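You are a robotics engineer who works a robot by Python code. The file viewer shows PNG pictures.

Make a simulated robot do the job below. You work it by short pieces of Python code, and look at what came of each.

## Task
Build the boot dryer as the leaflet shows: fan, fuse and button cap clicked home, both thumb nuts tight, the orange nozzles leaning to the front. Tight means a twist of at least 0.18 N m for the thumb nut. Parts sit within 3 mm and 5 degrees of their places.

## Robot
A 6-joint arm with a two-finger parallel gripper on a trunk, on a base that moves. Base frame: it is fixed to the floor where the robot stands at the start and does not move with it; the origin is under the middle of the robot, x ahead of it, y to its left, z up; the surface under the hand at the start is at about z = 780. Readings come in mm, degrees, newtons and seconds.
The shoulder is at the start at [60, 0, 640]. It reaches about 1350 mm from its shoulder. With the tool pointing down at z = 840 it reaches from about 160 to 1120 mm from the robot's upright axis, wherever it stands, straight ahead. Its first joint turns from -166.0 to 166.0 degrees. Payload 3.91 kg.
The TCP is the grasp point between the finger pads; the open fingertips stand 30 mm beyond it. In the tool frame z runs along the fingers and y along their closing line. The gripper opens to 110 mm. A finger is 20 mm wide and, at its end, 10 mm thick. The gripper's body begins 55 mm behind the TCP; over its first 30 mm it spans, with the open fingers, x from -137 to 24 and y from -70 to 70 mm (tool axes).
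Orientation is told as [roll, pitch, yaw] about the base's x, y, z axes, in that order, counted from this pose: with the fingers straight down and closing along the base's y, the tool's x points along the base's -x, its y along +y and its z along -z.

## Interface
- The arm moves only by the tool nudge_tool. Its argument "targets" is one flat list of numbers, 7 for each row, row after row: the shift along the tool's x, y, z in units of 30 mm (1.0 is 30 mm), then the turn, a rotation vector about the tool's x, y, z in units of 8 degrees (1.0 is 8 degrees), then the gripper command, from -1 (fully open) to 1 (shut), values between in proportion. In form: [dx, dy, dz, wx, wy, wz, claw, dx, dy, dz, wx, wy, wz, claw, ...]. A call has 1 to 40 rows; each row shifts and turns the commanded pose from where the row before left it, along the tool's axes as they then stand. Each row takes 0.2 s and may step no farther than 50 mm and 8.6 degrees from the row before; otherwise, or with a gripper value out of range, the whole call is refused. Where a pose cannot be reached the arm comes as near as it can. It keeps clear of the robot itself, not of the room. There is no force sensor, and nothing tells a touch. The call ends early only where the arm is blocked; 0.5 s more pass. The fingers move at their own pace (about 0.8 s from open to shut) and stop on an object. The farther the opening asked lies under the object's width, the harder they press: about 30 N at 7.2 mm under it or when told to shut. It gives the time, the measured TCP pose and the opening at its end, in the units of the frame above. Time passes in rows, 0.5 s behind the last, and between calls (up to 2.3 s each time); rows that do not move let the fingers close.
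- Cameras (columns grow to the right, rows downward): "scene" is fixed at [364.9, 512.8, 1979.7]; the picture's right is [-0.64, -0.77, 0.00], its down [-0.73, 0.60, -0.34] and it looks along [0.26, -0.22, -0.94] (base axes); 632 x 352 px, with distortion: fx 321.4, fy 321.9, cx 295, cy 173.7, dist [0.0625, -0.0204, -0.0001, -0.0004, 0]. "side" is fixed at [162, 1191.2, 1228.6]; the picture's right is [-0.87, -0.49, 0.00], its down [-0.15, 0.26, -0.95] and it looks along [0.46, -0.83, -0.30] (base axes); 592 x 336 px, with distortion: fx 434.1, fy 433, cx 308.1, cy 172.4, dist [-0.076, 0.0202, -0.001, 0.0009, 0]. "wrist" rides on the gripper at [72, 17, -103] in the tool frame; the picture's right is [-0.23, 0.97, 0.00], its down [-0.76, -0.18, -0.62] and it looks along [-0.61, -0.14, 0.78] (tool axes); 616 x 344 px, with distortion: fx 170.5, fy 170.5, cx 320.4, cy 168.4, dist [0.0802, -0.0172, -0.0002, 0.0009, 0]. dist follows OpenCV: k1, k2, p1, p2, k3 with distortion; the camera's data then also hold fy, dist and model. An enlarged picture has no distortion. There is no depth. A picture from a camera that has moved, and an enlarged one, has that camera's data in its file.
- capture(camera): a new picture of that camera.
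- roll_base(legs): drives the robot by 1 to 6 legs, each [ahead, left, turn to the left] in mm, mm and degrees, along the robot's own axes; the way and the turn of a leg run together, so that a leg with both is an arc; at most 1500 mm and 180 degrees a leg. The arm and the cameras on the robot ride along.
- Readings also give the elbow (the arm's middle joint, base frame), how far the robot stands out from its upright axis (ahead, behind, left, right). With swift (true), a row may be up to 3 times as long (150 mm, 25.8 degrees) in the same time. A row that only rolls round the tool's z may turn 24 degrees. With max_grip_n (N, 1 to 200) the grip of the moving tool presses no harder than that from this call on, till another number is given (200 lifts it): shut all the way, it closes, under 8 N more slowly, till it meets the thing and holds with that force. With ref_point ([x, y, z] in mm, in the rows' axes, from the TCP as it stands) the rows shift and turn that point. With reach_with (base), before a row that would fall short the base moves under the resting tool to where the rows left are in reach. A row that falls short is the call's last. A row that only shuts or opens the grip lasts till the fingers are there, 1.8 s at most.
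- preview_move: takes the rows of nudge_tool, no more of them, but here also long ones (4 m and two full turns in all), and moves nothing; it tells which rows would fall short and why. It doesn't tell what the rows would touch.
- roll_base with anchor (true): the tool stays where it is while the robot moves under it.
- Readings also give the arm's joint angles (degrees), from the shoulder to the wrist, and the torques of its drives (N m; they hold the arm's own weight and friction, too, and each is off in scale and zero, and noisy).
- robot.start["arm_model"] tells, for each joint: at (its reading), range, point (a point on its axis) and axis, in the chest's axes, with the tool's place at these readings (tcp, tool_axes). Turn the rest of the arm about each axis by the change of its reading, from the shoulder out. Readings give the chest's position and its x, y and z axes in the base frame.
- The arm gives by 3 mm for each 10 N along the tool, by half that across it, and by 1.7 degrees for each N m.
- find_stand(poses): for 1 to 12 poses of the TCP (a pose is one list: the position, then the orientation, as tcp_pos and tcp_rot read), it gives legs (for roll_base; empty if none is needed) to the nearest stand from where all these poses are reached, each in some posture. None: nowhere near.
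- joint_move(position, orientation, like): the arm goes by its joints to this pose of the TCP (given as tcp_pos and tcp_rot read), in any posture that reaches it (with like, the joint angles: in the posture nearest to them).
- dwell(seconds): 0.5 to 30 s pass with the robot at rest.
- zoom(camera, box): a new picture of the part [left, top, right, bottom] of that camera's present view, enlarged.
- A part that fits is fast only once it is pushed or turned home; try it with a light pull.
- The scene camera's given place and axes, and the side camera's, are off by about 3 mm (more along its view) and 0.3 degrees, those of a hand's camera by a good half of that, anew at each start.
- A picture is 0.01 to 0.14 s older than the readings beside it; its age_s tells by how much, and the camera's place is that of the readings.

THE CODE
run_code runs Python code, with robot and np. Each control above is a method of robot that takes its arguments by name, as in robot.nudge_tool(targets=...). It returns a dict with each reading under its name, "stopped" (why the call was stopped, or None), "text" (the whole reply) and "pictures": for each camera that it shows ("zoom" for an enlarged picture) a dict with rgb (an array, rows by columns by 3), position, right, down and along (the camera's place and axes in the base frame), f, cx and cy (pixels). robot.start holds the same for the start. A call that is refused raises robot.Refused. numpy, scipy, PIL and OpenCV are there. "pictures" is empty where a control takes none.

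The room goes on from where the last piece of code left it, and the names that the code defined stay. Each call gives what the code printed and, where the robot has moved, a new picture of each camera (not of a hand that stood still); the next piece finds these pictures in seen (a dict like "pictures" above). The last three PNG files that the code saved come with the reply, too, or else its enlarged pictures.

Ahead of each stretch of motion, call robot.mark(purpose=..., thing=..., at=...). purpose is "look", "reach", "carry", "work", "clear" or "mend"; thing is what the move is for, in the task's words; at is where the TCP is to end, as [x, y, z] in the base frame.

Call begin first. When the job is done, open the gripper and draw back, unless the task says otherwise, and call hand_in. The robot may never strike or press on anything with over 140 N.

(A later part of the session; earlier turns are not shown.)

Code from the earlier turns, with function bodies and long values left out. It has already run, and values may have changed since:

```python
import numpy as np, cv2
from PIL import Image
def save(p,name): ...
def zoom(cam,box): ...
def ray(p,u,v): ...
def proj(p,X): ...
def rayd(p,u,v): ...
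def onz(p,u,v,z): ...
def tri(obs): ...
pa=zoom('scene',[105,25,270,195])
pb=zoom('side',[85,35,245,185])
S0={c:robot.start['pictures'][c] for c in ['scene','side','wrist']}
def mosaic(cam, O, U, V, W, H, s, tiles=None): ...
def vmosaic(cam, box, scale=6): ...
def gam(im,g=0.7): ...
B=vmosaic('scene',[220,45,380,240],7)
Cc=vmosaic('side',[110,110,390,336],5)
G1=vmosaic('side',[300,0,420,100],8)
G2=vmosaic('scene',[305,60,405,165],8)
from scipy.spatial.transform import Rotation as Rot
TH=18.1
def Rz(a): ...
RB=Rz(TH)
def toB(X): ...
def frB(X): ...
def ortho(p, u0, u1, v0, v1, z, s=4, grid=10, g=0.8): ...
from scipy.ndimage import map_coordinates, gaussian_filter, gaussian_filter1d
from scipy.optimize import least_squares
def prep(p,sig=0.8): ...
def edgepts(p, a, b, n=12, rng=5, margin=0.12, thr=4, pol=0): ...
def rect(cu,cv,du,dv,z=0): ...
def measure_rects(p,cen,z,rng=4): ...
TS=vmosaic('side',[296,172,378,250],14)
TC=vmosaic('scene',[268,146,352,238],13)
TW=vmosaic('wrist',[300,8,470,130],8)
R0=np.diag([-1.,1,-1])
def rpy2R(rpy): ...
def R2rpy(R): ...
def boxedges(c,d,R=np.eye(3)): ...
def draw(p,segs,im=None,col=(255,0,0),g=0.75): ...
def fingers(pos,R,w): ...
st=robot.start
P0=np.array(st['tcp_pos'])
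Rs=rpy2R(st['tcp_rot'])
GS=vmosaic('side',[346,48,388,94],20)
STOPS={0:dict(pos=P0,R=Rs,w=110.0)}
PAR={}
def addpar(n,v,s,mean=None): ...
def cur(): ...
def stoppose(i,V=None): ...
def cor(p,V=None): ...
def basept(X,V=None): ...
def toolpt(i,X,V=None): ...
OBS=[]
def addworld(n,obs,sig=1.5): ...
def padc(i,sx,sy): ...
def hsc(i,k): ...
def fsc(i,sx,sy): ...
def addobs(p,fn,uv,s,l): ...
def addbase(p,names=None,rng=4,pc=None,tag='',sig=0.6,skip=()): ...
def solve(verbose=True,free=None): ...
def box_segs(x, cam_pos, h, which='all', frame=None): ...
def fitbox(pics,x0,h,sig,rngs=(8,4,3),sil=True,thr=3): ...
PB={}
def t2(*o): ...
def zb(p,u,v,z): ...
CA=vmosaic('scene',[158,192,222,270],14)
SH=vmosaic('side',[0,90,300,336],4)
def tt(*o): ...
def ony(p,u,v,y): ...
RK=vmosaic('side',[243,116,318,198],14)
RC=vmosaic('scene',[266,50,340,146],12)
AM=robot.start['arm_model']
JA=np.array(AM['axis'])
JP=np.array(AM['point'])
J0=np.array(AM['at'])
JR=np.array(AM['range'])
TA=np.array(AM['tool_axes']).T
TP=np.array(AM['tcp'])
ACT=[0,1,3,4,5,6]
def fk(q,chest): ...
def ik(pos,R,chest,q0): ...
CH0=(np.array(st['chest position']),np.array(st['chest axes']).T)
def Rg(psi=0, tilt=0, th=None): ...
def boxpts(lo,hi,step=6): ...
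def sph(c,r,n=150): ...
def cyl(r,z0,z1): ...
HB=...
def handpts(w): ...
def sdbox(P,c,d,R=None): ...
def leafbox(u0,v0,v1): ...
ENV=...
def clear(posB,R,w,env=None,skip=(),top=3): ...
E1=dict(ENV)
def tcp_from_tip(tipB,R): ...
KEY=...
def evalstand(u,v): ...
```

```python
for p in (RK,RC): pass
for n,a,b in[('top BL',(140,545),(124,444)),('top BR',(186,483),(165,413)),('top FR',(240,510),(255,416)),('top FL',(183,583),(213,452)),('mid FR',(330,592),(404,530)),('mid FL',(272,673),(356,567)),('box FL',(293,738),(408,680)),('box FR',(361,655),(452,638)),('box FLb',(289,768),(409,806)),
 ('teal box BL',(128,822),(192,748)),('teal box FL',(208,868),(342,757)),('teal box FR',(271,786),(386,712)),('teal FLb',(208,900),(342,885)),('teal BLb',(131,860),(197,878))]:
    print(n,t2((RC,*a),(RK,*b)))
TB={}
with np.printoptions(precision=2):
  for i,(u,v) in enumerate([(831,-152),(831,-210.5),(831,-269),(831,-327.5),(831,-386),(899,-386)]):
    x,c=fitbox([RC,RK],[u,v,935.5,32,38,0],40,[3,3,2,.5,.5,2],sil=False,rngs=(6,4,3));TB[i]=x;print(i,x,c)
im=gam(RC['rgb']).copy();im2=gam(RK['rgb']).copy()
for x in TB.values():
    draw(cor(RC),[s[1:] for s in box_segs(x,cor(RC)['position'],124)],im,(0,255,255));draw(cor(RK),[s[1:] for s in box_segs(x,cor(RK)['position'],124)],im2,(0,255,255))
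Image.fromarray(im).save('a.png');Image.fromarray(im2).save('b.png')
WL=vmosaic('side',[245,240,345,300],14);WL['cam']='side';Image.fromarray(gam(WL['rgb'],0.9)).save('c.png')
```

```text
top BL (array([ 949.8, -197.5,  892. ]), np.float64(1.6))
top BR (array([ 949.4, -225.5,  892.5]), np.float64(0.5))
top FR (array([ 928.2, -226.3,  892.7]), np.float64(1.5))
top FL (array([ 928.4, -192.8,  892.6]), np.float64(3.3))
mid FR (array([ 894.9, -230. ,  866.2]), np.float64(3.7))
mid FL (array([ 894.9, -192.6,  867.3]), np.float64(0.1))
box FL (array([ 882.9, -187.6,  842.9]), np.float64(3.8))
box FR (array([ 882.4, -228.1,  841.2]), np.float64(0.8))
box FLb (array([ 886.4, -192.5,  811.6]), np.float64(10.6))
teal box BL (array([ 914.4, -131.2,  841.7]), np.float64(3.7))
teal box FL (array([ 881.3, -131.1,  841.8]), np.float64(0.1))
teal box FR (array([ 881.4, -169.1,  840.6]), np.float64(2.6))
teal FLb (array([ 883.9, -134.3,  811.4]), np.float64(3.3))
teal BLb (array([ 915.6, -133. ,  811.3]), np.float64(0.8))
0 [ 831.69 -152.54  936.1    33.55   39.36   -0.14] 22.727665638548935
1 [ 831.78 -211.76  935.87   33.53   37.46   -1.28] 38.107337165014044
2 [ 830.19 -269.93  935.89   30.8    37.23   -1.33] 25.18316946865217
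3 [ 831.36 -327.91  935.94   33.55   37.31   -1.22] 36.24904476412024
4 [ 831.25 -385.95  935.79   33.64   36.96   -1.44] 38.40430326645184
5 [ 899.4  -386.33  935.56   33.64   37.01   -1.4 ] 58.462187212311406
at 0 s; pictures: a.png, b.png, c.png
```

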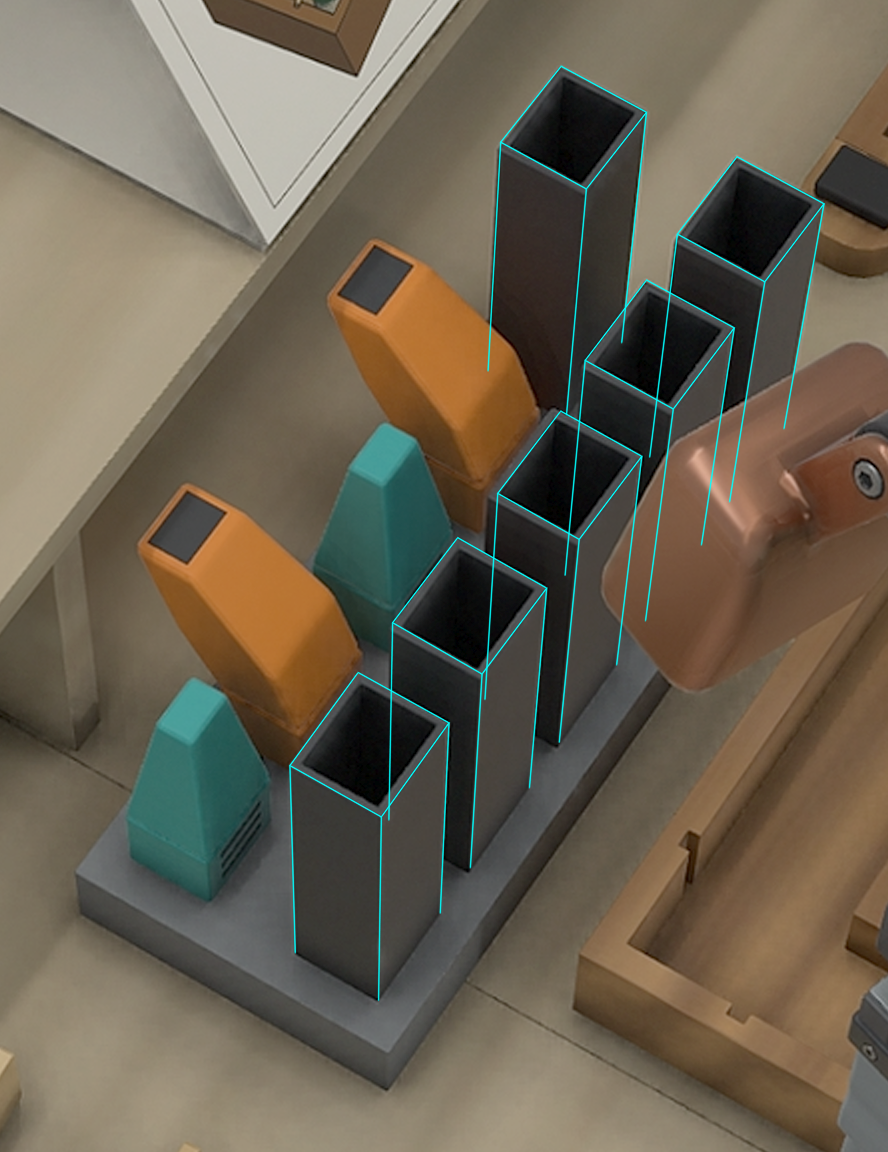

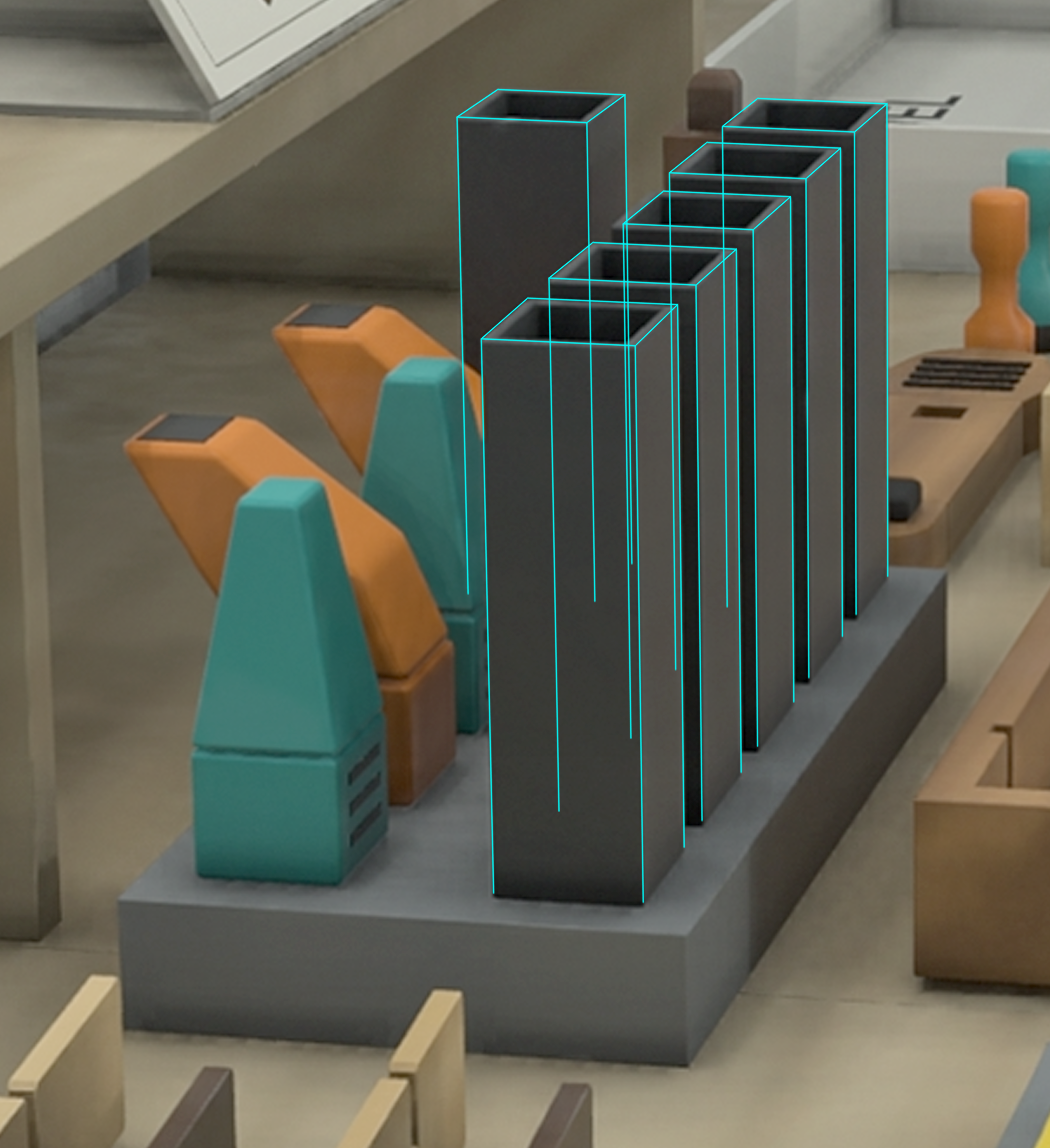

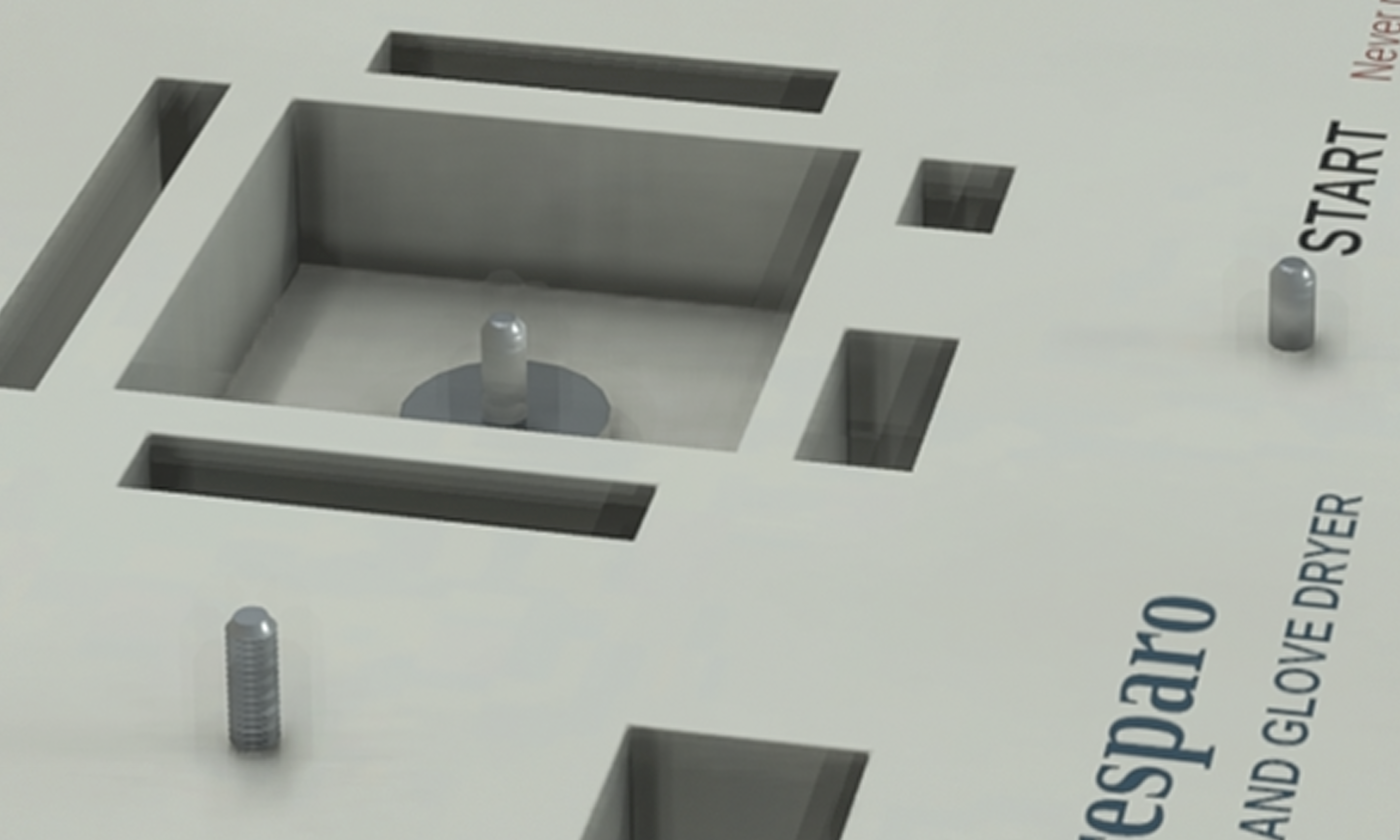

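```python
LAST=robot.start
def show(r):
    print('t',r['time_s'],'stopped',r['stopped'],'tcpB',toB(r['tcp_pos']),'rot',r['tcp_rot'],'w',r['width'],'\n  q',r['joint angles'],'tau',r['joint torques'])
robot.mark(purpose='reach',thing='fan',at=[585,98,1132])
r=robot.roll_base(legs=[[168,74,0]],anchor=True);LAST=r
print(r['text']);print({k:v for k,v in r['pictures']['wrist'].items() if k in('position','right','down','along')} if 'wrist' in r['pictures'] else r['pictures'].keys())
```

```text
time_s: 4.3
tcp_pos: [584.8, 97.6, 1131.7]
tcp_rot: [0.0, 0.1, 0.0]
width: 109.7
joint angles: [-3.7, -21.6, 0.0, 102.8, 0.0, 98.8, 3.8]
joint torques: [-0.41, -3.62, 0.79, -20.2, 0.45, 0.05, -0.11]
elbow: [52.7, 62.6, 1208.9]
robot x, y, heading: [168.2, 78.2, 0.3]
stands out: [557.0, 305.0, 305.0, 305.0]
chest position: [227.8, 75.3, 639.4]
chest axes: [[1.0, 0.0014, -0.0012], [-0.0014, 1.0, 0.0], [0.0012, 0.0, 1.0]]
dict_keys([])
at 4 s; pictures: scene, wrist, side
```

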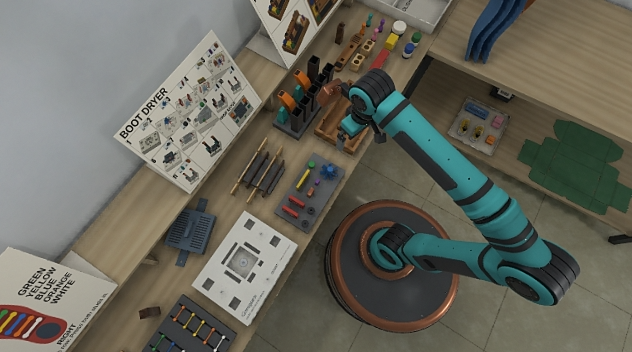

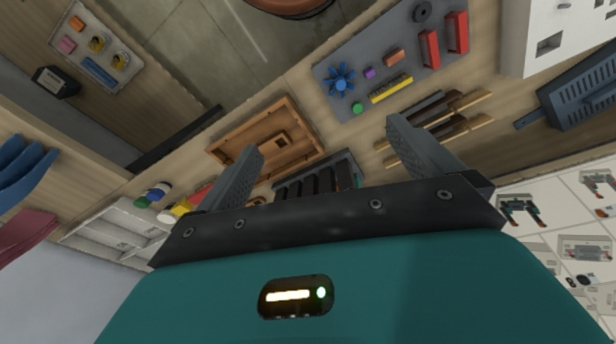

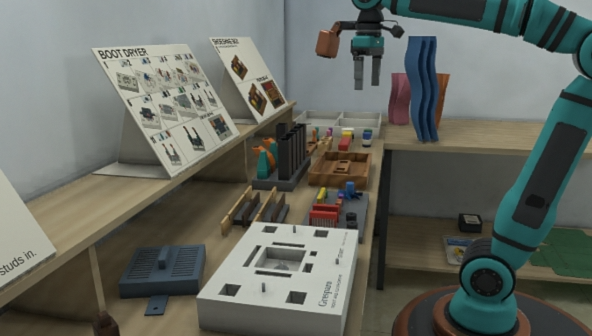

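```python
def camM(p): return np.stack([p['right'],p['down'],p['along']],1).astype(float)
w0=S0['wrist'];w1=seen['wrist']
with np.printoptions(precision=4):
    for w,r in[(w0,st),(w1,LAST)]:
        R=rpy2R(r['tcp_rot']);print(w['position'],(w['position']-np.array(r['tcp_pos']))@R,(R.T@camM(w)).T.ravel())
TW1=vmosaic('wrist',[300,8,470,130],8);GS1=vmosaic('side',[346,48,388,94],20)
def shift(a,b,box):
    l,t,r,bt=box;f=lambda p:cv2.cvtColor(p['rgb'][t:bt,l:r],cv2.COLOR_RGB2GRAY).astype(np.float32)
    M=np.eye(2,3,dtype=np.float32);cv2.findTransformECC(f(a),f(b),M,cv2.MOTION_TRANSLATION,(3,100,1e-6),None,5);return M[:,2]
with np.printoptions(precision=2):
    for n,bx in[('fan',(170,430,460,750)),('nut1',(830,20,1020,200)),('trayBL',(1080,80,1320,450))]:
        X=PAR['w_'+n][0];print(n,shift(TW,TW1,bx),proj(TW1,X)-proj(TW,X))
    print('side',shift(GS,GS1,(100,100,800,880)),proj(GS,np.array(LAST['tcp_pos']))-proj(GS,P0))
```

```text
[ 512.1  114.3 1235.6] [  73.3   16.5 -103.7] [-0.227   0.9739  0.0001 -0.7612 -0.1774 -0.6237 -0.6075 -0.1417  0.7817]
[ 512.2  114.8 1235.5] [  72.7811   17.2    -103.6731] [-0.2258  0.9742 -0.0001 -0.7612 -0.1765 -0.624  -0.608  -0.1409  0.7814]
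fan [-2.2   2.95] [-2.1   2.55]
nut1 [-2.95  4.67] [-2.69  4.37]
trayBL [-3.11  4.51] [-2.98  4.27]
side [-1.2   1.44] [4.8  1.64]
at 4 s; pictures: 178_zoom.png, 179_zoom.png, 181_zoom.png
```

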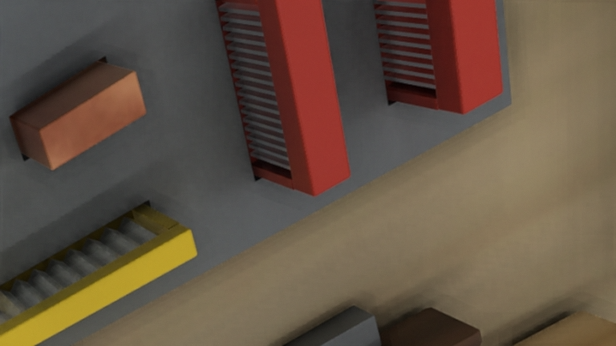

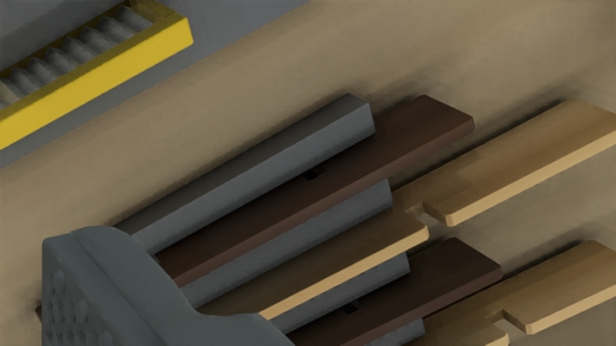

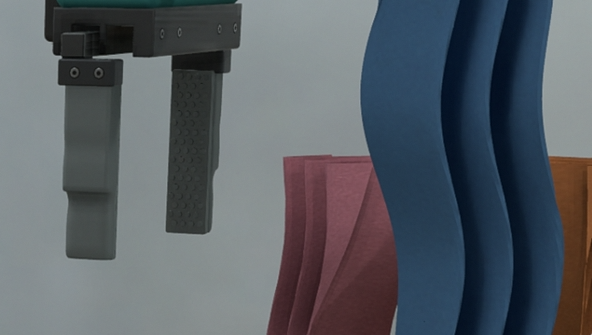

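```python
from scipy.spatial.transform import Slerp
def orth(M):
    U_,_,Vt=np.linalg.svd(M);return U_@Vt
CT_R=orth((rpy2R(st['tcp_rot']).T@camM(w0)+rpy2R(LAST['tcp_rot']).T@camM(w1))/2)  # camera axes in tool frame
CT_P=np.array([72.5,17.0,-103.4])
def tool_from_cam(w):
    R=orth(camM(w))@CT_R.T;return np.array(w['position'],float)-R@CT_P,R
STOPS[0]['pos'],STOPS[0]['R']=tool_from_cam(w0)
PAR.pop('stop0',None)
LOG=[]
def now():
    w=robot.capture(camera='wrist')['pictures']['wrist'];return tool_from_cam(w)
def newstop(r):
    global SI,CURP,CURR,LAST
    LAST=r;CURP,CURR=now();SI=max(STOPS)+1
    STOPS[SI]=dict(pos=CURP,R=CURR,w=r['width'])
    R=rpy2R(r['tcp_rot']);LOG.append(np.r_[(np.array(r['tcp_pos'])-CURP)@CURR,np.degrees(Rot.from_matrix(CURR.T@R).as_rotvec())])
newstop(LAST);CMD=[CURP.copy(),CURR.copy()];GRIP=110.
def claw(w): return float(np.clip(1-2*w/110.,-1,1))
def rv(R): return Rot.from_matrix(R).as_rotvec()
def mkpath(wps,start=None):
    # wps: dicts p (base frame), R, v (mm/s on the way to it), b (corner blend, mm), w (opening to be reached by then), rot (total rotation vector in the world frame, optional)
    p0,Rc=start or CMD;segs=[];w0_=GRIP
    for W_ in wps:
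        p1=np.array(W_['p'],float);R1=W_.get('R',Rc);r_=np.radians(W_['rot']) if 'rot' in W_ else rv(R1@Rc.T)
        segs.append(dict(p0=p0,p1=p1,R0=Rc,r=r_,v=W_.get('v',220),b=W_.get('b',0),w0=w0_,w1=W_.get('w',w0_),om=W_.get('om',40)))
        p0=p1;Rc=Rot.from_rotvec(r_).as_matrix()@Rc;w0_=segs[-1]['w1']
    for s in segs:
        s['L']=np.linalg.norm(s['p1']-s['p0']);s['T']=max(s['L']/s['v'],np.degrees(np.linalg.norm(s['r']))/s['om'],1e-3)
    # each leg eases in and out; legs overlap in time where a blend is asked
    t=0
    for i,s in enumerate(segs):
        s['ta']=min(0.45,max(0.2,s['T']*0.5));s['D']=max(s['T'],s['ta'])+s['ta'];s['t0']=t
        t+=s['D']
        if i+1<len(segs) and s['b']>0:
            n=segs[i+1];tan=min(0.45,max(0.2,n['T']*0.5));t-=min(s['ta'],tan)*min(1.5,s['b'])
    def frac(s,t):
        t=t-s['t0'];ta=s['ta'];D=s['D'];Tm=D-ta
        if t<=0: return 0
        if t>=D: return 1
        if t<ta: return t*t/(2*ta*Tm)
        if t>D-ta: return 1-(D-t)**2/(2*ta*Tm)
        return (t-ta/2)/Tm
    n=int(np.ceil(t/0.2-1e-6));out=[]
    for k in range(1,n+1):
        tk=t*k/n;p=segs[0]['p0'].copy();R=segs[0]['R0'];w=segs[0]['w0']
        for s in segs:
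            f=frac(s,tk);p=p+f*(s['p1']-s['p0']);R=Rot.from_rotvec(f*s['r']).as_matrix()@R;w+=f*(s['w1']-s['w0'])
        out.append((p,R,w))
    return out
def torows(path,start=None):
    p,R=start or CMD;rows=[]
    for p1,R1,w in path:
        rows.append(np.r_[R.T@(p1-p)/30,np.degrees(rv(R.T@R1))/8,claw(w)]);p,R=p1,R1
    return np.array(rows)
def pathclear(path,env=None,skip=(),wmin=0):
    best={}
    for p,R,w in path:
        for d,h,e in clear(toB(p),R,max(w,wmin),env,skip,top=4):
            if d<best.get((h,e),1e9): best[(h,e)]=d
    return sorted([(d,)+k for k,d in best.items()])[:4]
def run(path,free=True,quiet=False,**kw):
    global CMD,GRIP
    rows=torows(path)
    assert np.linalg.norm(rows[:,:3],axis=1).max()*30<=50,np.linalg.norm(rows[:,:3],axis=1).max()*30
    for i in range(0,len(rows),40):
        r=robot.nudge_tool(targets=[float(x) for x in rows[i:i+40].ravel()],**kw)
        if r['stopped']: break
    CMD=[path[-1][0].copy(),path[-1][1].copy()];GRIP=path[-1][2];newstop(r)
    with np.printoptions(precision=2):
        print('t %.1f rows %d stopped %s | tipB %s  err(B) %s rot err %s w %.1f'%(r['time_s'],len(rows),r['stopped'],toB(CURP+30*CURR[:,2]),toB(CURP-CMD[0]),np.degrees(toB(rv(CURR@CMD[1].T))),r['width']))
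        if not quiet: print('   q',r['joint angles'],'tau',r['joint torques'])
    if r['stopped']: print(r['text'])
    return r
def WP(tip,R,**k): return dict(p=tcp_from_tip(tip,R),R=R,**k)
def go(wps,**kw): return run(mkpath(wps),**kw)
def grip(w,n=1,**kw): return run([(CMD[0],CMD[1],w)]*n,**kw)
def shot(cam,box,scale=6,name=None,g=0.75):
    p=vmosaic(cam,box,scale);p['cam']=cam;p['stop']=SI
    if name: Image.fromarray(gam(p['rgb'],g)).save(name)
    return p
def around(cam,X,half,scale=6,name=None,g=0.75):
    full=robot.capture(camera=cam)['pictures'][cam];q=dict(full);q.pop('dist',None);q['cam']=cam;q['stop']=SI
    c=proj(cor(q),X);h=np.broadcast_to(half,2)
    return shot(cam,[c[0]-h[0],c[1]-h[1],c[0]+h[0],c[1]+h[1]],scale,name,g)
solve(False);print(PAR['base'][0],PAR['wrist'][0])
R=Rg(0,0);path=mkpath([WP([622.3,-56.5,860],R,w=40)])
print(len(path),pathclear(path))
robot.mark(purpose='reach',thing='fan',at=tcp_from_tip([622.3,-56.5,822],R).tolist())
run(path)
H1=shot('wrist',[180,20,616,200],4,'a.png')
H1s=around('side',frB([622,-56,860]),(45,40),12,'b.png')
```

```text
cost 28.15282209221985
[689.2 396.  842.   17.9] [ 0.3 -0.3  0.5  0.1  0.1 -0. ]
8 [(62.5, 'fingers', 'tray'), (71.3, 'fingers', 'shoebox'), (79.0, 'fingers', 'bench'), (117.5, 'copper', 'slats')]
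t 7.2 rows 8 stopped None | tipB [621.7  -56.13 860.96]  err(B) [-0.6   0.3   0.96] rot err [ 0.14 -0.    0.17] w 40.2
   q [-9.5, -19.1, 0.0, 126.4, 0.1, 72.5, -8.7] tau [-0.61, -6.82, 0.36, -20.63, 0.41, 0.07, -0.17]
at 7 s; pictures: scene, wrist, side, a.png, b.png
```

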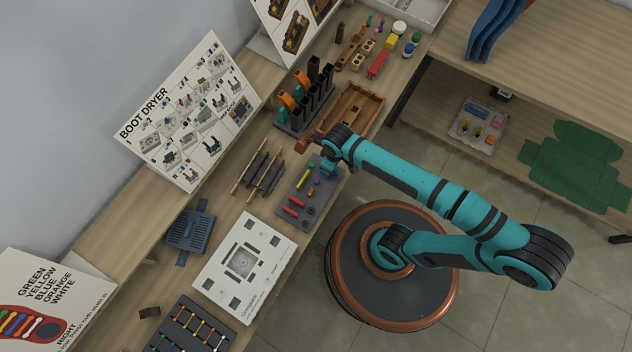

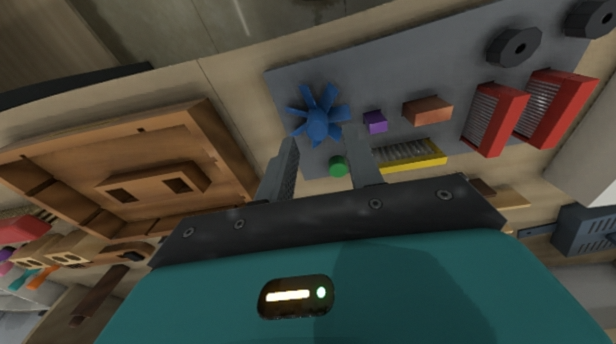

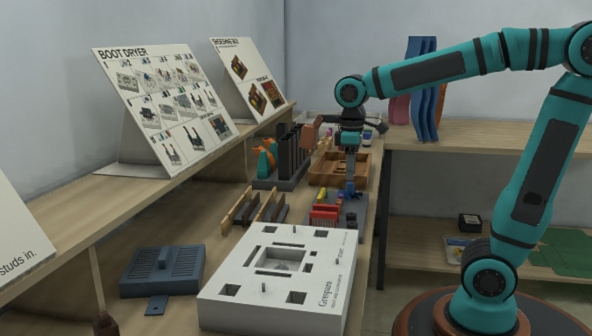

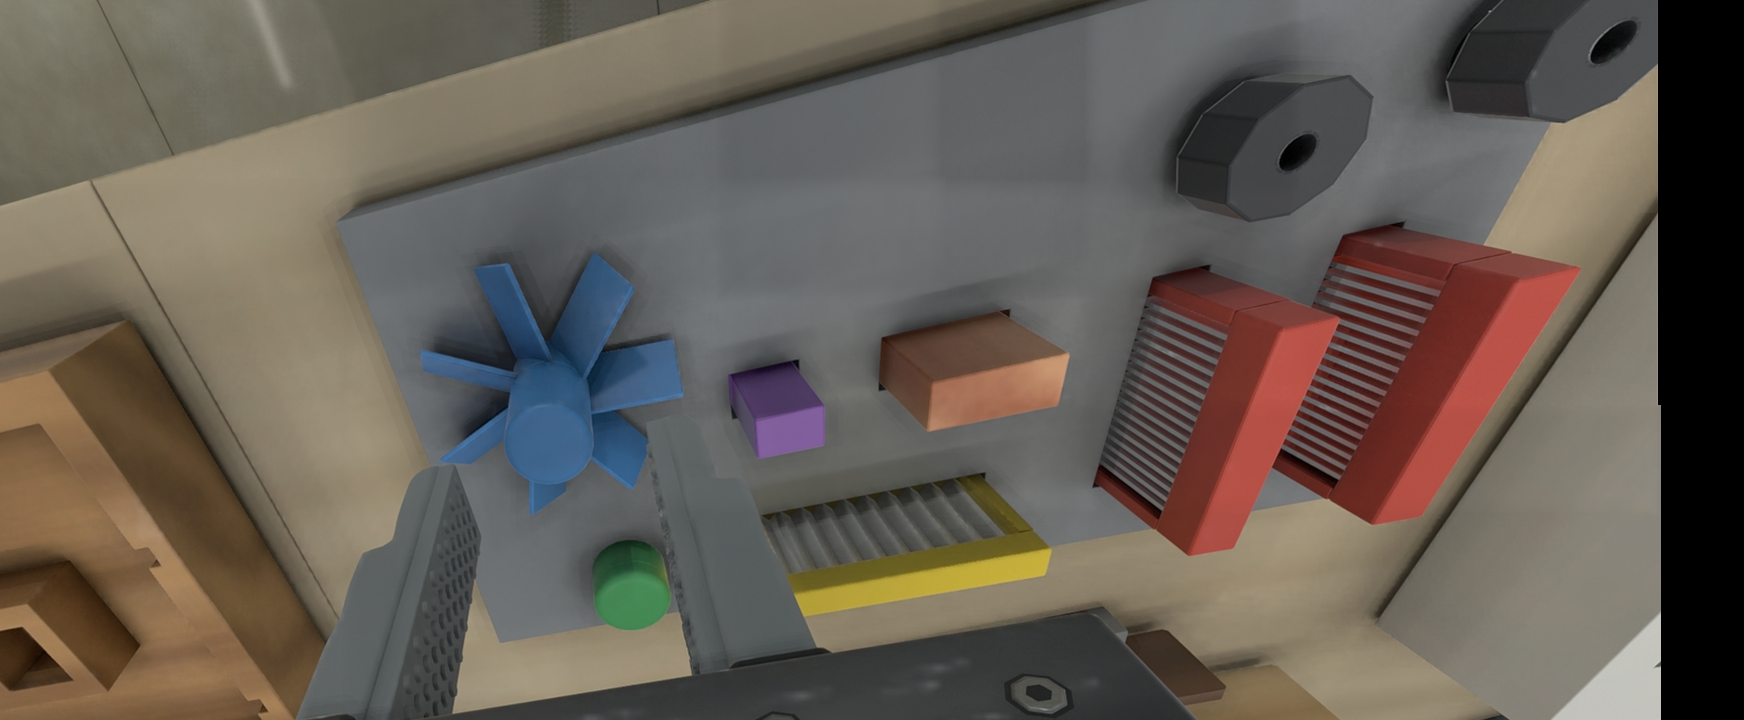

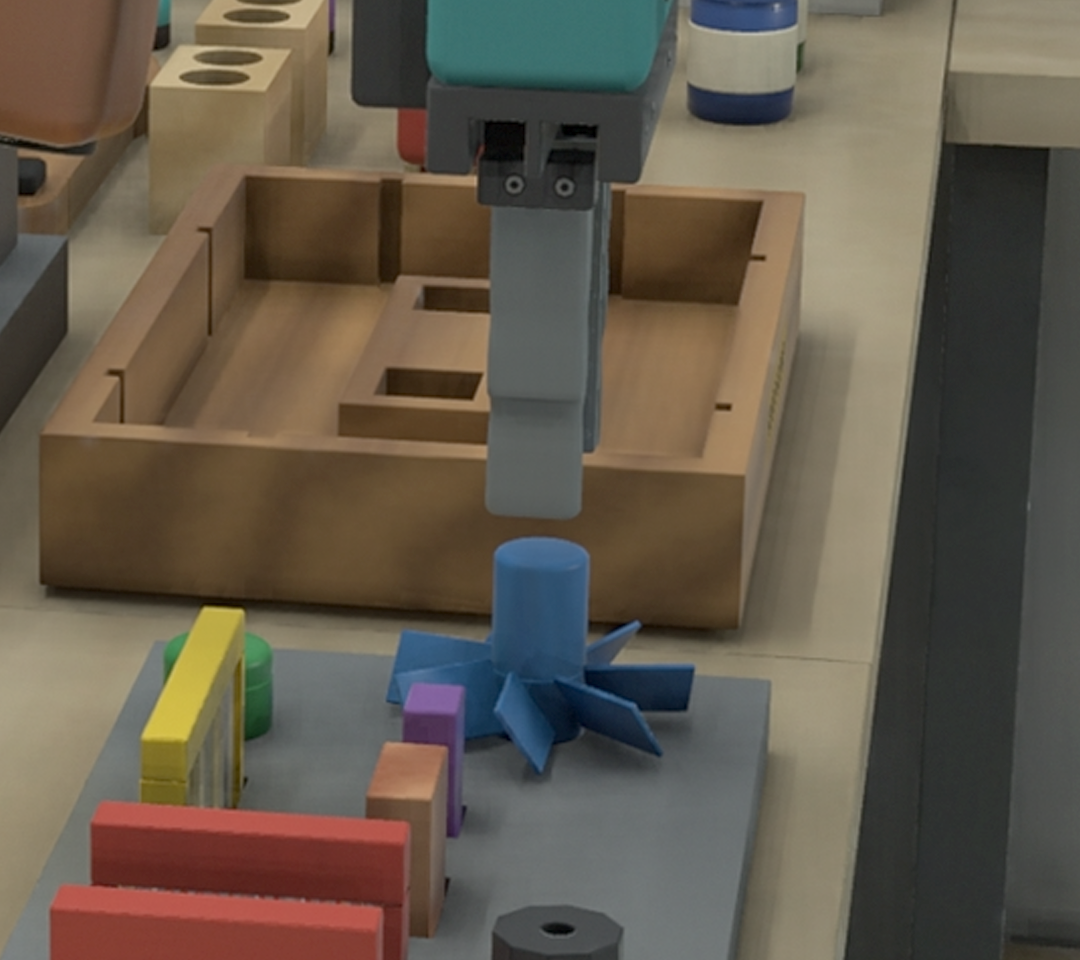

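```python
addworld('trayFR',[(H1,338,221)],1.5);addworld('trayBR',[(H1,498,643)],1.5);addworld('nut1',[(H1,1298,152)],1.5);addworld('nut2',[(H1,1613,41)],2)
for sx,sy,uv in[(1,-1,(456,465)),(-1,-1,(481,538)),(1,1,(647,421))]: addobs(H1,padc(SI,sx,sy),uv,2,'pad')
for sx,uv in[(-1,(514,184)),(1,(564,187))]: addobs(H1s,fsc(SI,sx,1),uv,1.2,'fsS')
OBS[:]=[o for o in OBS if not(o[4] in('fan','purple','brown'))]
for k in('w_fan','w_purple','w_brown'): PAR.pop(k)
solve()
from scipy.spatial import ConvexHull
SPH=sph([0,0,0],1,120)
SPH=np.vstack([SPH,np.eye(3),-np.eye(3)])
def rbox(du,dv,h,r=1.0):
    C_=np.array([[i*(du/2-r),j*(dv/2-r),k] for i in(-1,1) for j in(-1,1) for k in(-r,-h+r)])
    return (C_[:,None]+r*SPH[None]).reshape(-1,3)
def rcyl(d,h,r=1.0,n=48):
    a=np.linspace(0,2*np.pi,n,endpoint=False);o=[]
    for ph in np.linspace(0,np.pi/2,5):
        rr=d/2-r+r*np.cos(ph)
        for z in(-r+r*np.sin(ph),-h+r-r*np.sin(ph)): o.append(np.stack([rr*np.cos(a),rr*np.sin(a),np.full(n,z)],1))
    return np.vstack(o)
def hsvmask(p,h0,dh,smin=70,vmin=25,vmax=255,smax=255):
    hsv=cv2.cvtColor(cv2.GaussianBlur(p['rgb'],(0,0),1.0),cv2.COLOR_RGB2HSV).astype(int)
    return (np.abs((hsv[...,0]-h0+90)%180-90)<=dh)&(hsv[...,1]>=smin)&(hsv[...,1]<=smax)&(hsv[...,2]>=vmin)&(hsv[...,2]<=vmax)
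COL={'blue':(106,10,120),'red':(0,7,120),'yel':(25,6,150),'purple':(137,15,70),'brown':(10,6,95),'green':(66,18,110),'teal':(86,10,120),'orange':(13,7,150),'dark':(0,90,0,0,75,70)}
def silpts(p,pc,P,mask,rng,keep=None,step=6):
    q=proj(pc,P);hl=ConvexHull(q);H=q[hl.vertices];PH=P[hl.vertices];g=prep(p);out=[]
    E_=np.roll(H,-1,0)-H;L=np.linalg.norm(E_,axis=1);cum=np.r_[0,np.cumsum(L)]
    ss=np.arange(-rng-4,rng+4.01,0.25);hh,ww=mask.shape
    for s in np.arange(0,cum[-1],step):
        i=np.searchsorted(cum,s,side='right')-1;t=(s-cum[i])/L[i];c=H[i]+t*E_[i];d=E_[i]/L[i];n=np.array([d[1],-d[0]])
        if keep is not None and not keep(PH[i]+t*(PH[(i+1)%len(H)]-PH[i])): continue
        Q=c+ss[:,None]*n
        if Q.min()<2 or Q[:,0].max()>ww-3 or Q[:,1].max()>hh-3: continue
        m=mask[np.round(Q[:,1]).astype(int),np.round(Q[:,0]).astype(int)]
        if m[:6].mean()<0.8 or m[-6:].mean()>0.2: continue
        k=m.sum()
        prof=sum(np.stack([map_coordinates(g[...,j],[Q[:,1]+o*d[1],Q[:,0]+o*d[0]],order=1) for j in range(3)],-1) for o in(-1,0,1))/3
        gm=np.linalg.norm(np.gradient(gaussian_filter1d(prof,2,axis=0),0.25,axis=0),axis=1)
        lo,hi=max(3,k-10),min(len(ss)-3,k+10)
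        if hi<=lo: continue
        j=lo+int(np.argmax(gm[lo:hi]))
        if gm[j]<2: continue
        den=gm[j-1]-2*gm[j]+gm[j+1];off=np.clip(0.5*(gm[j-1]-gm[j+1])/den,-1,1) if den<0 else 0
        out.append(np.r_[c+n*(ss[j]+0.25*off),n])
    return np.array(out).reshape(-1,4)
def fitsil(pics,model,x0,sig,col,keep=None,rngs=(10,5,3),save=None,sigs=None):
    x0=np.array(x0,float);x=x0.copy();sig=np.array(sig,float);pcs=[cor(p) for p in pics]
    masks=[hsvmask(p,*COL[col]) if isinstance(col,str) else col(p) for p in pics]
    for rng in rngs:
        P=model(x);E=[silpts(p,pc,P,m,rng,keep) for p,pc,m in zip(pics,pcs,masks)]
        sc=[np.linalg.norm(P.mean(0)-pc['position'])/pc['f'] for pc in pcs]
        sg=[(0.1 if p['cam']=='wrist' else 0.25)*np.sqrt(max(1,len(e)/8)) for p,e in zip(pics,E)]
        def raw(x):
            P=model(x);return [((e[:,:2]*e[:,2:]).sum(1)-(proj(pc,P)@e[:,2:].T).max(0))*s if len(e) else np.zeros(0) for pc,e,s in zip(pcs,E,sc)]
        def res(x):
            return np.concatenate([(x-x0)/sig]+[np.sign(r)*np.sqrt(2*(np.sqrt(1+(r/(1.5*s))**2)-1))*1.5*s/g_ for r,s,g_ in zip(raw(x),sc,sg)])
        s_=least_squares(res,x,diff_step=None,x_scale=sig);x=s_.x
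    sd=np.sqrt(np.diag(np.linalg.inv(s_.jac.T@s_.jac)))
    with np.printoptions(precision=2): print(x,'+-',sd,[(len(r),round(float(np.median(np.abs(r))),2)) for r in raw(x) if len(r)])
    if save:
        tiles=[]
        for p,pc,e in zip(pics,pcs,E):
            im=gam(p['rgb'],0.75).copy();q=proj(pc,model(x));H=q[ConvexHull(q).vertices]
            cv2.polylines(im,[np.round(H*16).astype(np.int32)],True,(255,255,255),1,cv2.LINE_AA,4)
            for a in e: cv2.circle(im,(int(round(a[0])),int(round(a[1]))),1,(0,255,0),-1)
            l,t=np.maximum(0,H.min(0)-40).astype(int);r,b=(H.max(0)+40).astype(int);c=im[t:b,l:r];k=min(500/c.shape[0],700/c.shape[1])
            c=cv2.resize(c,None,fx=k,fy=k,interpolation=cv2.INTER_CUBIC);tiles.append(np.pad(c,((0,502-c.shape[0]),(0,4),(0,0))))
        Image.fromarray(np.hstack(tiles)).save(save)
    return x
def place(P,x):
    # x: u,v,z,yaw,tilt about u,tilt about v (bench frame)
    R=Rz(TH+(x[3] if len(x)>3 else 0))
    if len(x)>4: R=R@Rot.from_rotvec(np.radians([x[4],x[5],0])).as_matrix()
    return frB(x[:3])+P@R.T
H1f=around('wrist',frB([622,-56,830]),(50,45),8)
xf=fitsil([H1f,TW,H1s,TC],lambda x:place(rcyl(x[3],26,1.5),x[:3]),[622,-56.5,842,20],[3,3,3,1],'blue',keep=lambda X:X[2]>822,save='a.png')
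FIT={}
for n,c,d in[('red1','red',(64,12)),('red2','red',(64,12)),('yel','yel',(10,84)),('purple','purple',(12,18)),('brown','brown',(14,32))]:
    print(n);FIT[n]=fitsil([H1,TW,TS,TC],lambda x:place(rbox(x[4],x[5],45,1.0),x[:4]),list(PB[n][:3])+[0,*d],[2,2,2,1,.5,.5],c,keep=lambda X:X[2]>803,rngs=(8,4,3),save={'purple':'b.png','red1':'c.png'}.get(n))
```

```text
scene [ 1.43  1.97 -7.11  0.03  0.02  0.16] +- [1.47 1.33 0.75 0.07 0.07 0.08]
side [ 1.6  -2.47 -4.83  0.07  0.18  0.11] +- [1.59 0.65 0.58 0.03 0.08 0.04]
wrist [ 0.33 -0.28  0.73  0.14  0.05  0.03] +- [0.17 0.27 0.46 0.05 0.06 0.06]
base [689.71 396.13 842.11  17.87] +- [0.62 0.44 0.43 0.08]
pad [ 9.7   0.79 30.02] +- [0.16 0.18 0.3 ]
hs [ 23.35  25.26  45.96 -64.28] +- [0.2  0.21 0.29 0.38]
fs [  5.52  16.92 -48.8 ] +- [0.12 0.52 0.4 ]
w_trayBR [ 719.57 -102.49  797.72]
w_trayFR [ 569.62 -101.91  798.17]
w_trayFL [569.62 187.58 798.3 ]
w_trayBL [718.51 187.61 797.69]
w_nut1 [601.24 111.7  820.21]
w_nut2 [594.57 164.97 820.2 ]
w_rackFL [ 800.74 -118.63  811.06]
w_rackBL [ 928.37 -120.38  811.24]
w_cvholeR [971.79 298.63 784.17]
w_cvFR [891.64 315.9  812.9 ]
  res pad wrist 0 [1.16 4.15]
  res pad wrist 0 [-0.75 -4.1 ]
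cost 33.14976188712217
[621.73 -58.84 842.    21.75] +- [0.06 0.05 0.14 0.12] [(28, 0.16), (7, 0.11), (43, 0.09), (10, 0.11)]
red1
[663.94 112.3  839.22  -0.    64.11  11.93] +- [0.04 0.04 0.06 0.16 0.07 0.18] [(73, 0.13), (76, 0.07), (88, 0.05), (53, 0.16)]
red2
[663.84 157.23 839.31  -0.    64.04  11.8 ] +- [0.03 0.05 0.05 0.15 0.06 0.16] [(105, 0.15), (86, 0.13), (43, 0.25), (54, 0.27)]
yel
[689.33  28.02 838.99   0.39   9.9   82.85] +- [0.07 0.07 0.1  0.09 0.13 0.14] [(61, 0.08), (80, 0.12), (61, 0.21), (63, 0.2)]
purple
[639.29   2.45 827.68  -0.06  11.65  17.1 ] +- [0.07 0.04 0.14 0.4  0.1  0.07] [(28, 0.11), (27, 0.11), (38, 0.19), (24, 0.37)]
brown
[639.09  52.2  829.44   0.17  14.01  31.84] +- [0.05 0.05 0.1  0.24 0.13 0.09] [(50, 0.08), (45, 0.13), (32, 0.18), (33, 0.15)]
at 7 s; pictures: a.png, c.png, b.png
```

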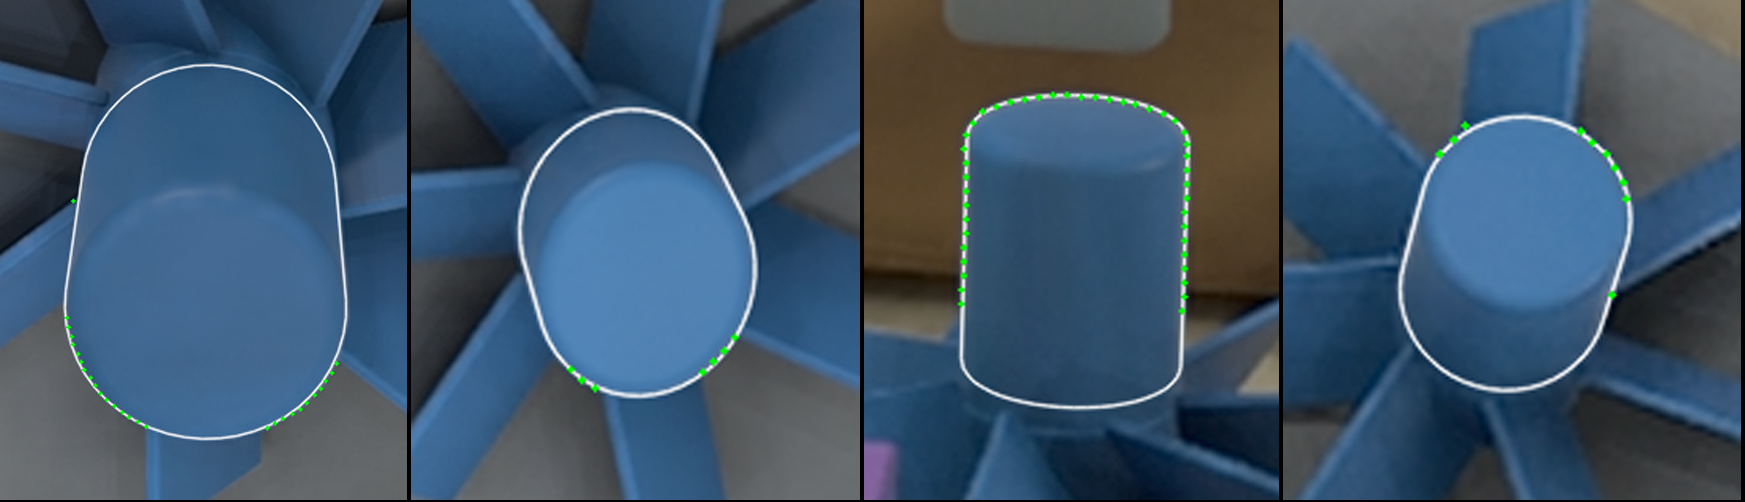

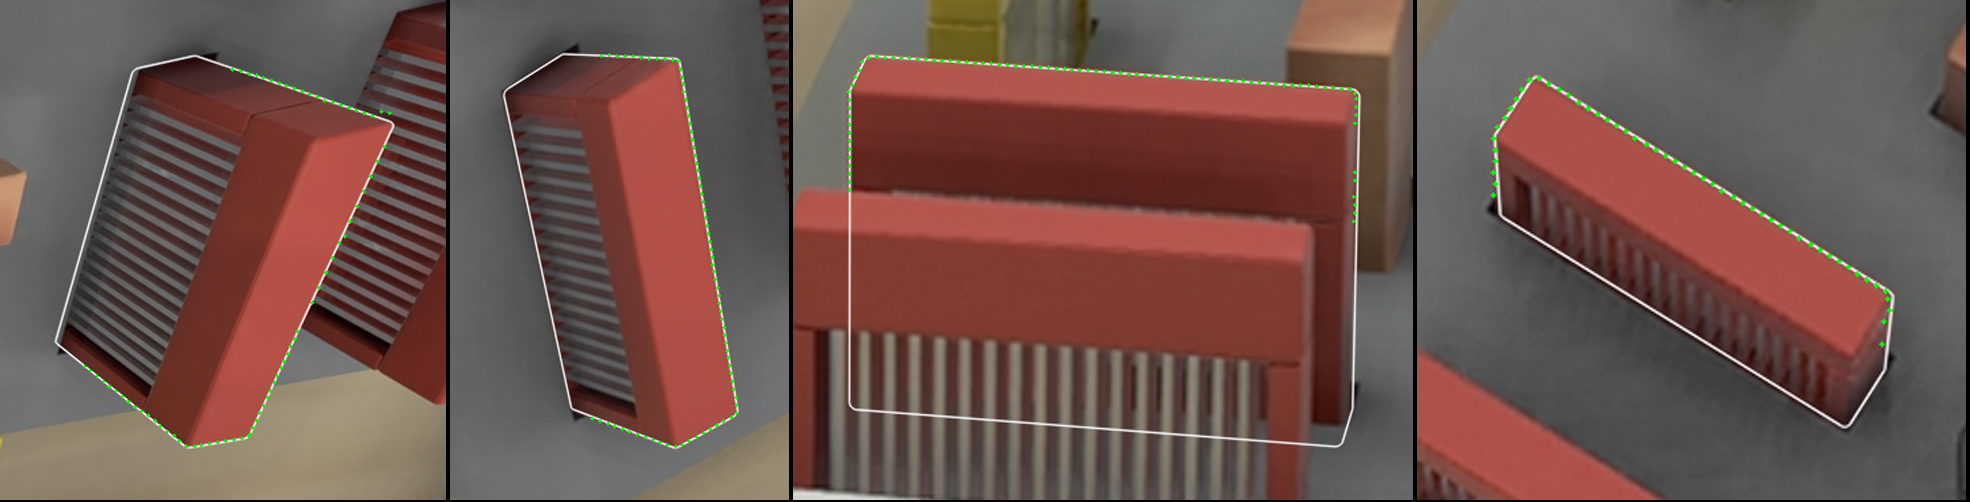

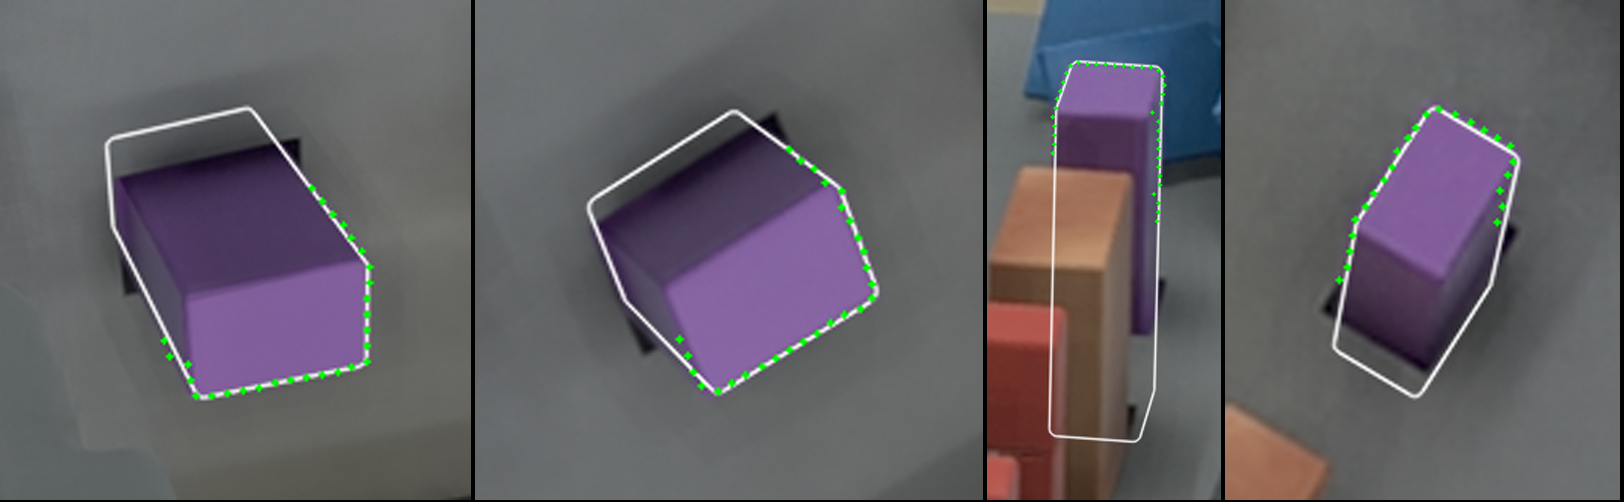

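```python
def BP(u,v,z=0): return toB(basept([u,v,z]))
def onv(p,u,v,vv):
    pc=cor(p);d=toB(rayd(pc,u,v));o=toB(pc['position']);return o+d*(vv-o[1])/d[1]
print('shaft',BP(15,0),onv(WL,504,318,BP(15,0)[1]),'disc',onv(WL,505,411,BP(15,0)[1]),'floor',onv(WL,300,264,BP(55,-40)[1]),BP(55,-40))
print('stud',BP(15,112),onv(WL,251,614,BP(15,112)[1]),onv(WL,254,742,BP(15,112)[1]),'btn',BP(-89,0),onv(WL,1293,264,BP(-89,0)[1]),onv(WL,1291,340,BP(-89,0)[1]))
def sync():
    global CMD
    CMD=[CURP.copy(),CURR.copy()]
CURP,CURR=now();print(toB(CURP+30*CURR[:,2]));sync()
R=Rg(0,0)
go([WP([621.7,-58.85,821],R,v=90,w=32)])
grip(0)
print(toB(CURP+30*CURR[:,2]))
F1=around('wrist',frB([622,-58,825]),(60,50),8,'a.png')
F1s=around('side',frB([622,-58,825]),(25,22),16,'b.png')
```

```text
shaft [704.7 396.1 842.1] [704.5 396.1 834.3] disc [704.6 396.1 820.5] floor [744.3 355.9 816.6] [744.5 355.9 842.1]
stud [705.2 508.1 842.1] [705.  508.1 858.4] [705.2 508.1 841.8] btn [600.7 396.5 842.1] [600.6 396.5 853.1] [600.6 396.5 842.2]
[621.7 -56.1 861. ]
t 8.7 rows 4 stopped None | tipB [621.06 -59.27 819.45]  err(B) [-0.62 -0.42 -1.55] rot err [-0.01  0.04 -0.23] w 32.2
   q [-9.2, -17.9, 0.0, 129.9, 0.0, 67.9, -8.6] tau [0.24, -7.64, 0.22, -19.82, 0.44, -0.09, -0.08]
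t 9.4 rows 1 stopped None | tipB [622.8  -60.23 819.54]  err(B) [ 1.11 -1.43 -1.46] rot err [ 0.08  0.03 -0.22] w 20.5
   q [-9.2, -17.8, 0.0, 129.8, 0.0, 67.9, -8.7] tau [-0.24, -8.32, 0.4, -19.93, 0.45, 0.13, -0.18]
[622.8 -60.2 819.5]
at 9 s; pictures: scene, wrist, side, a.png, b.png
```

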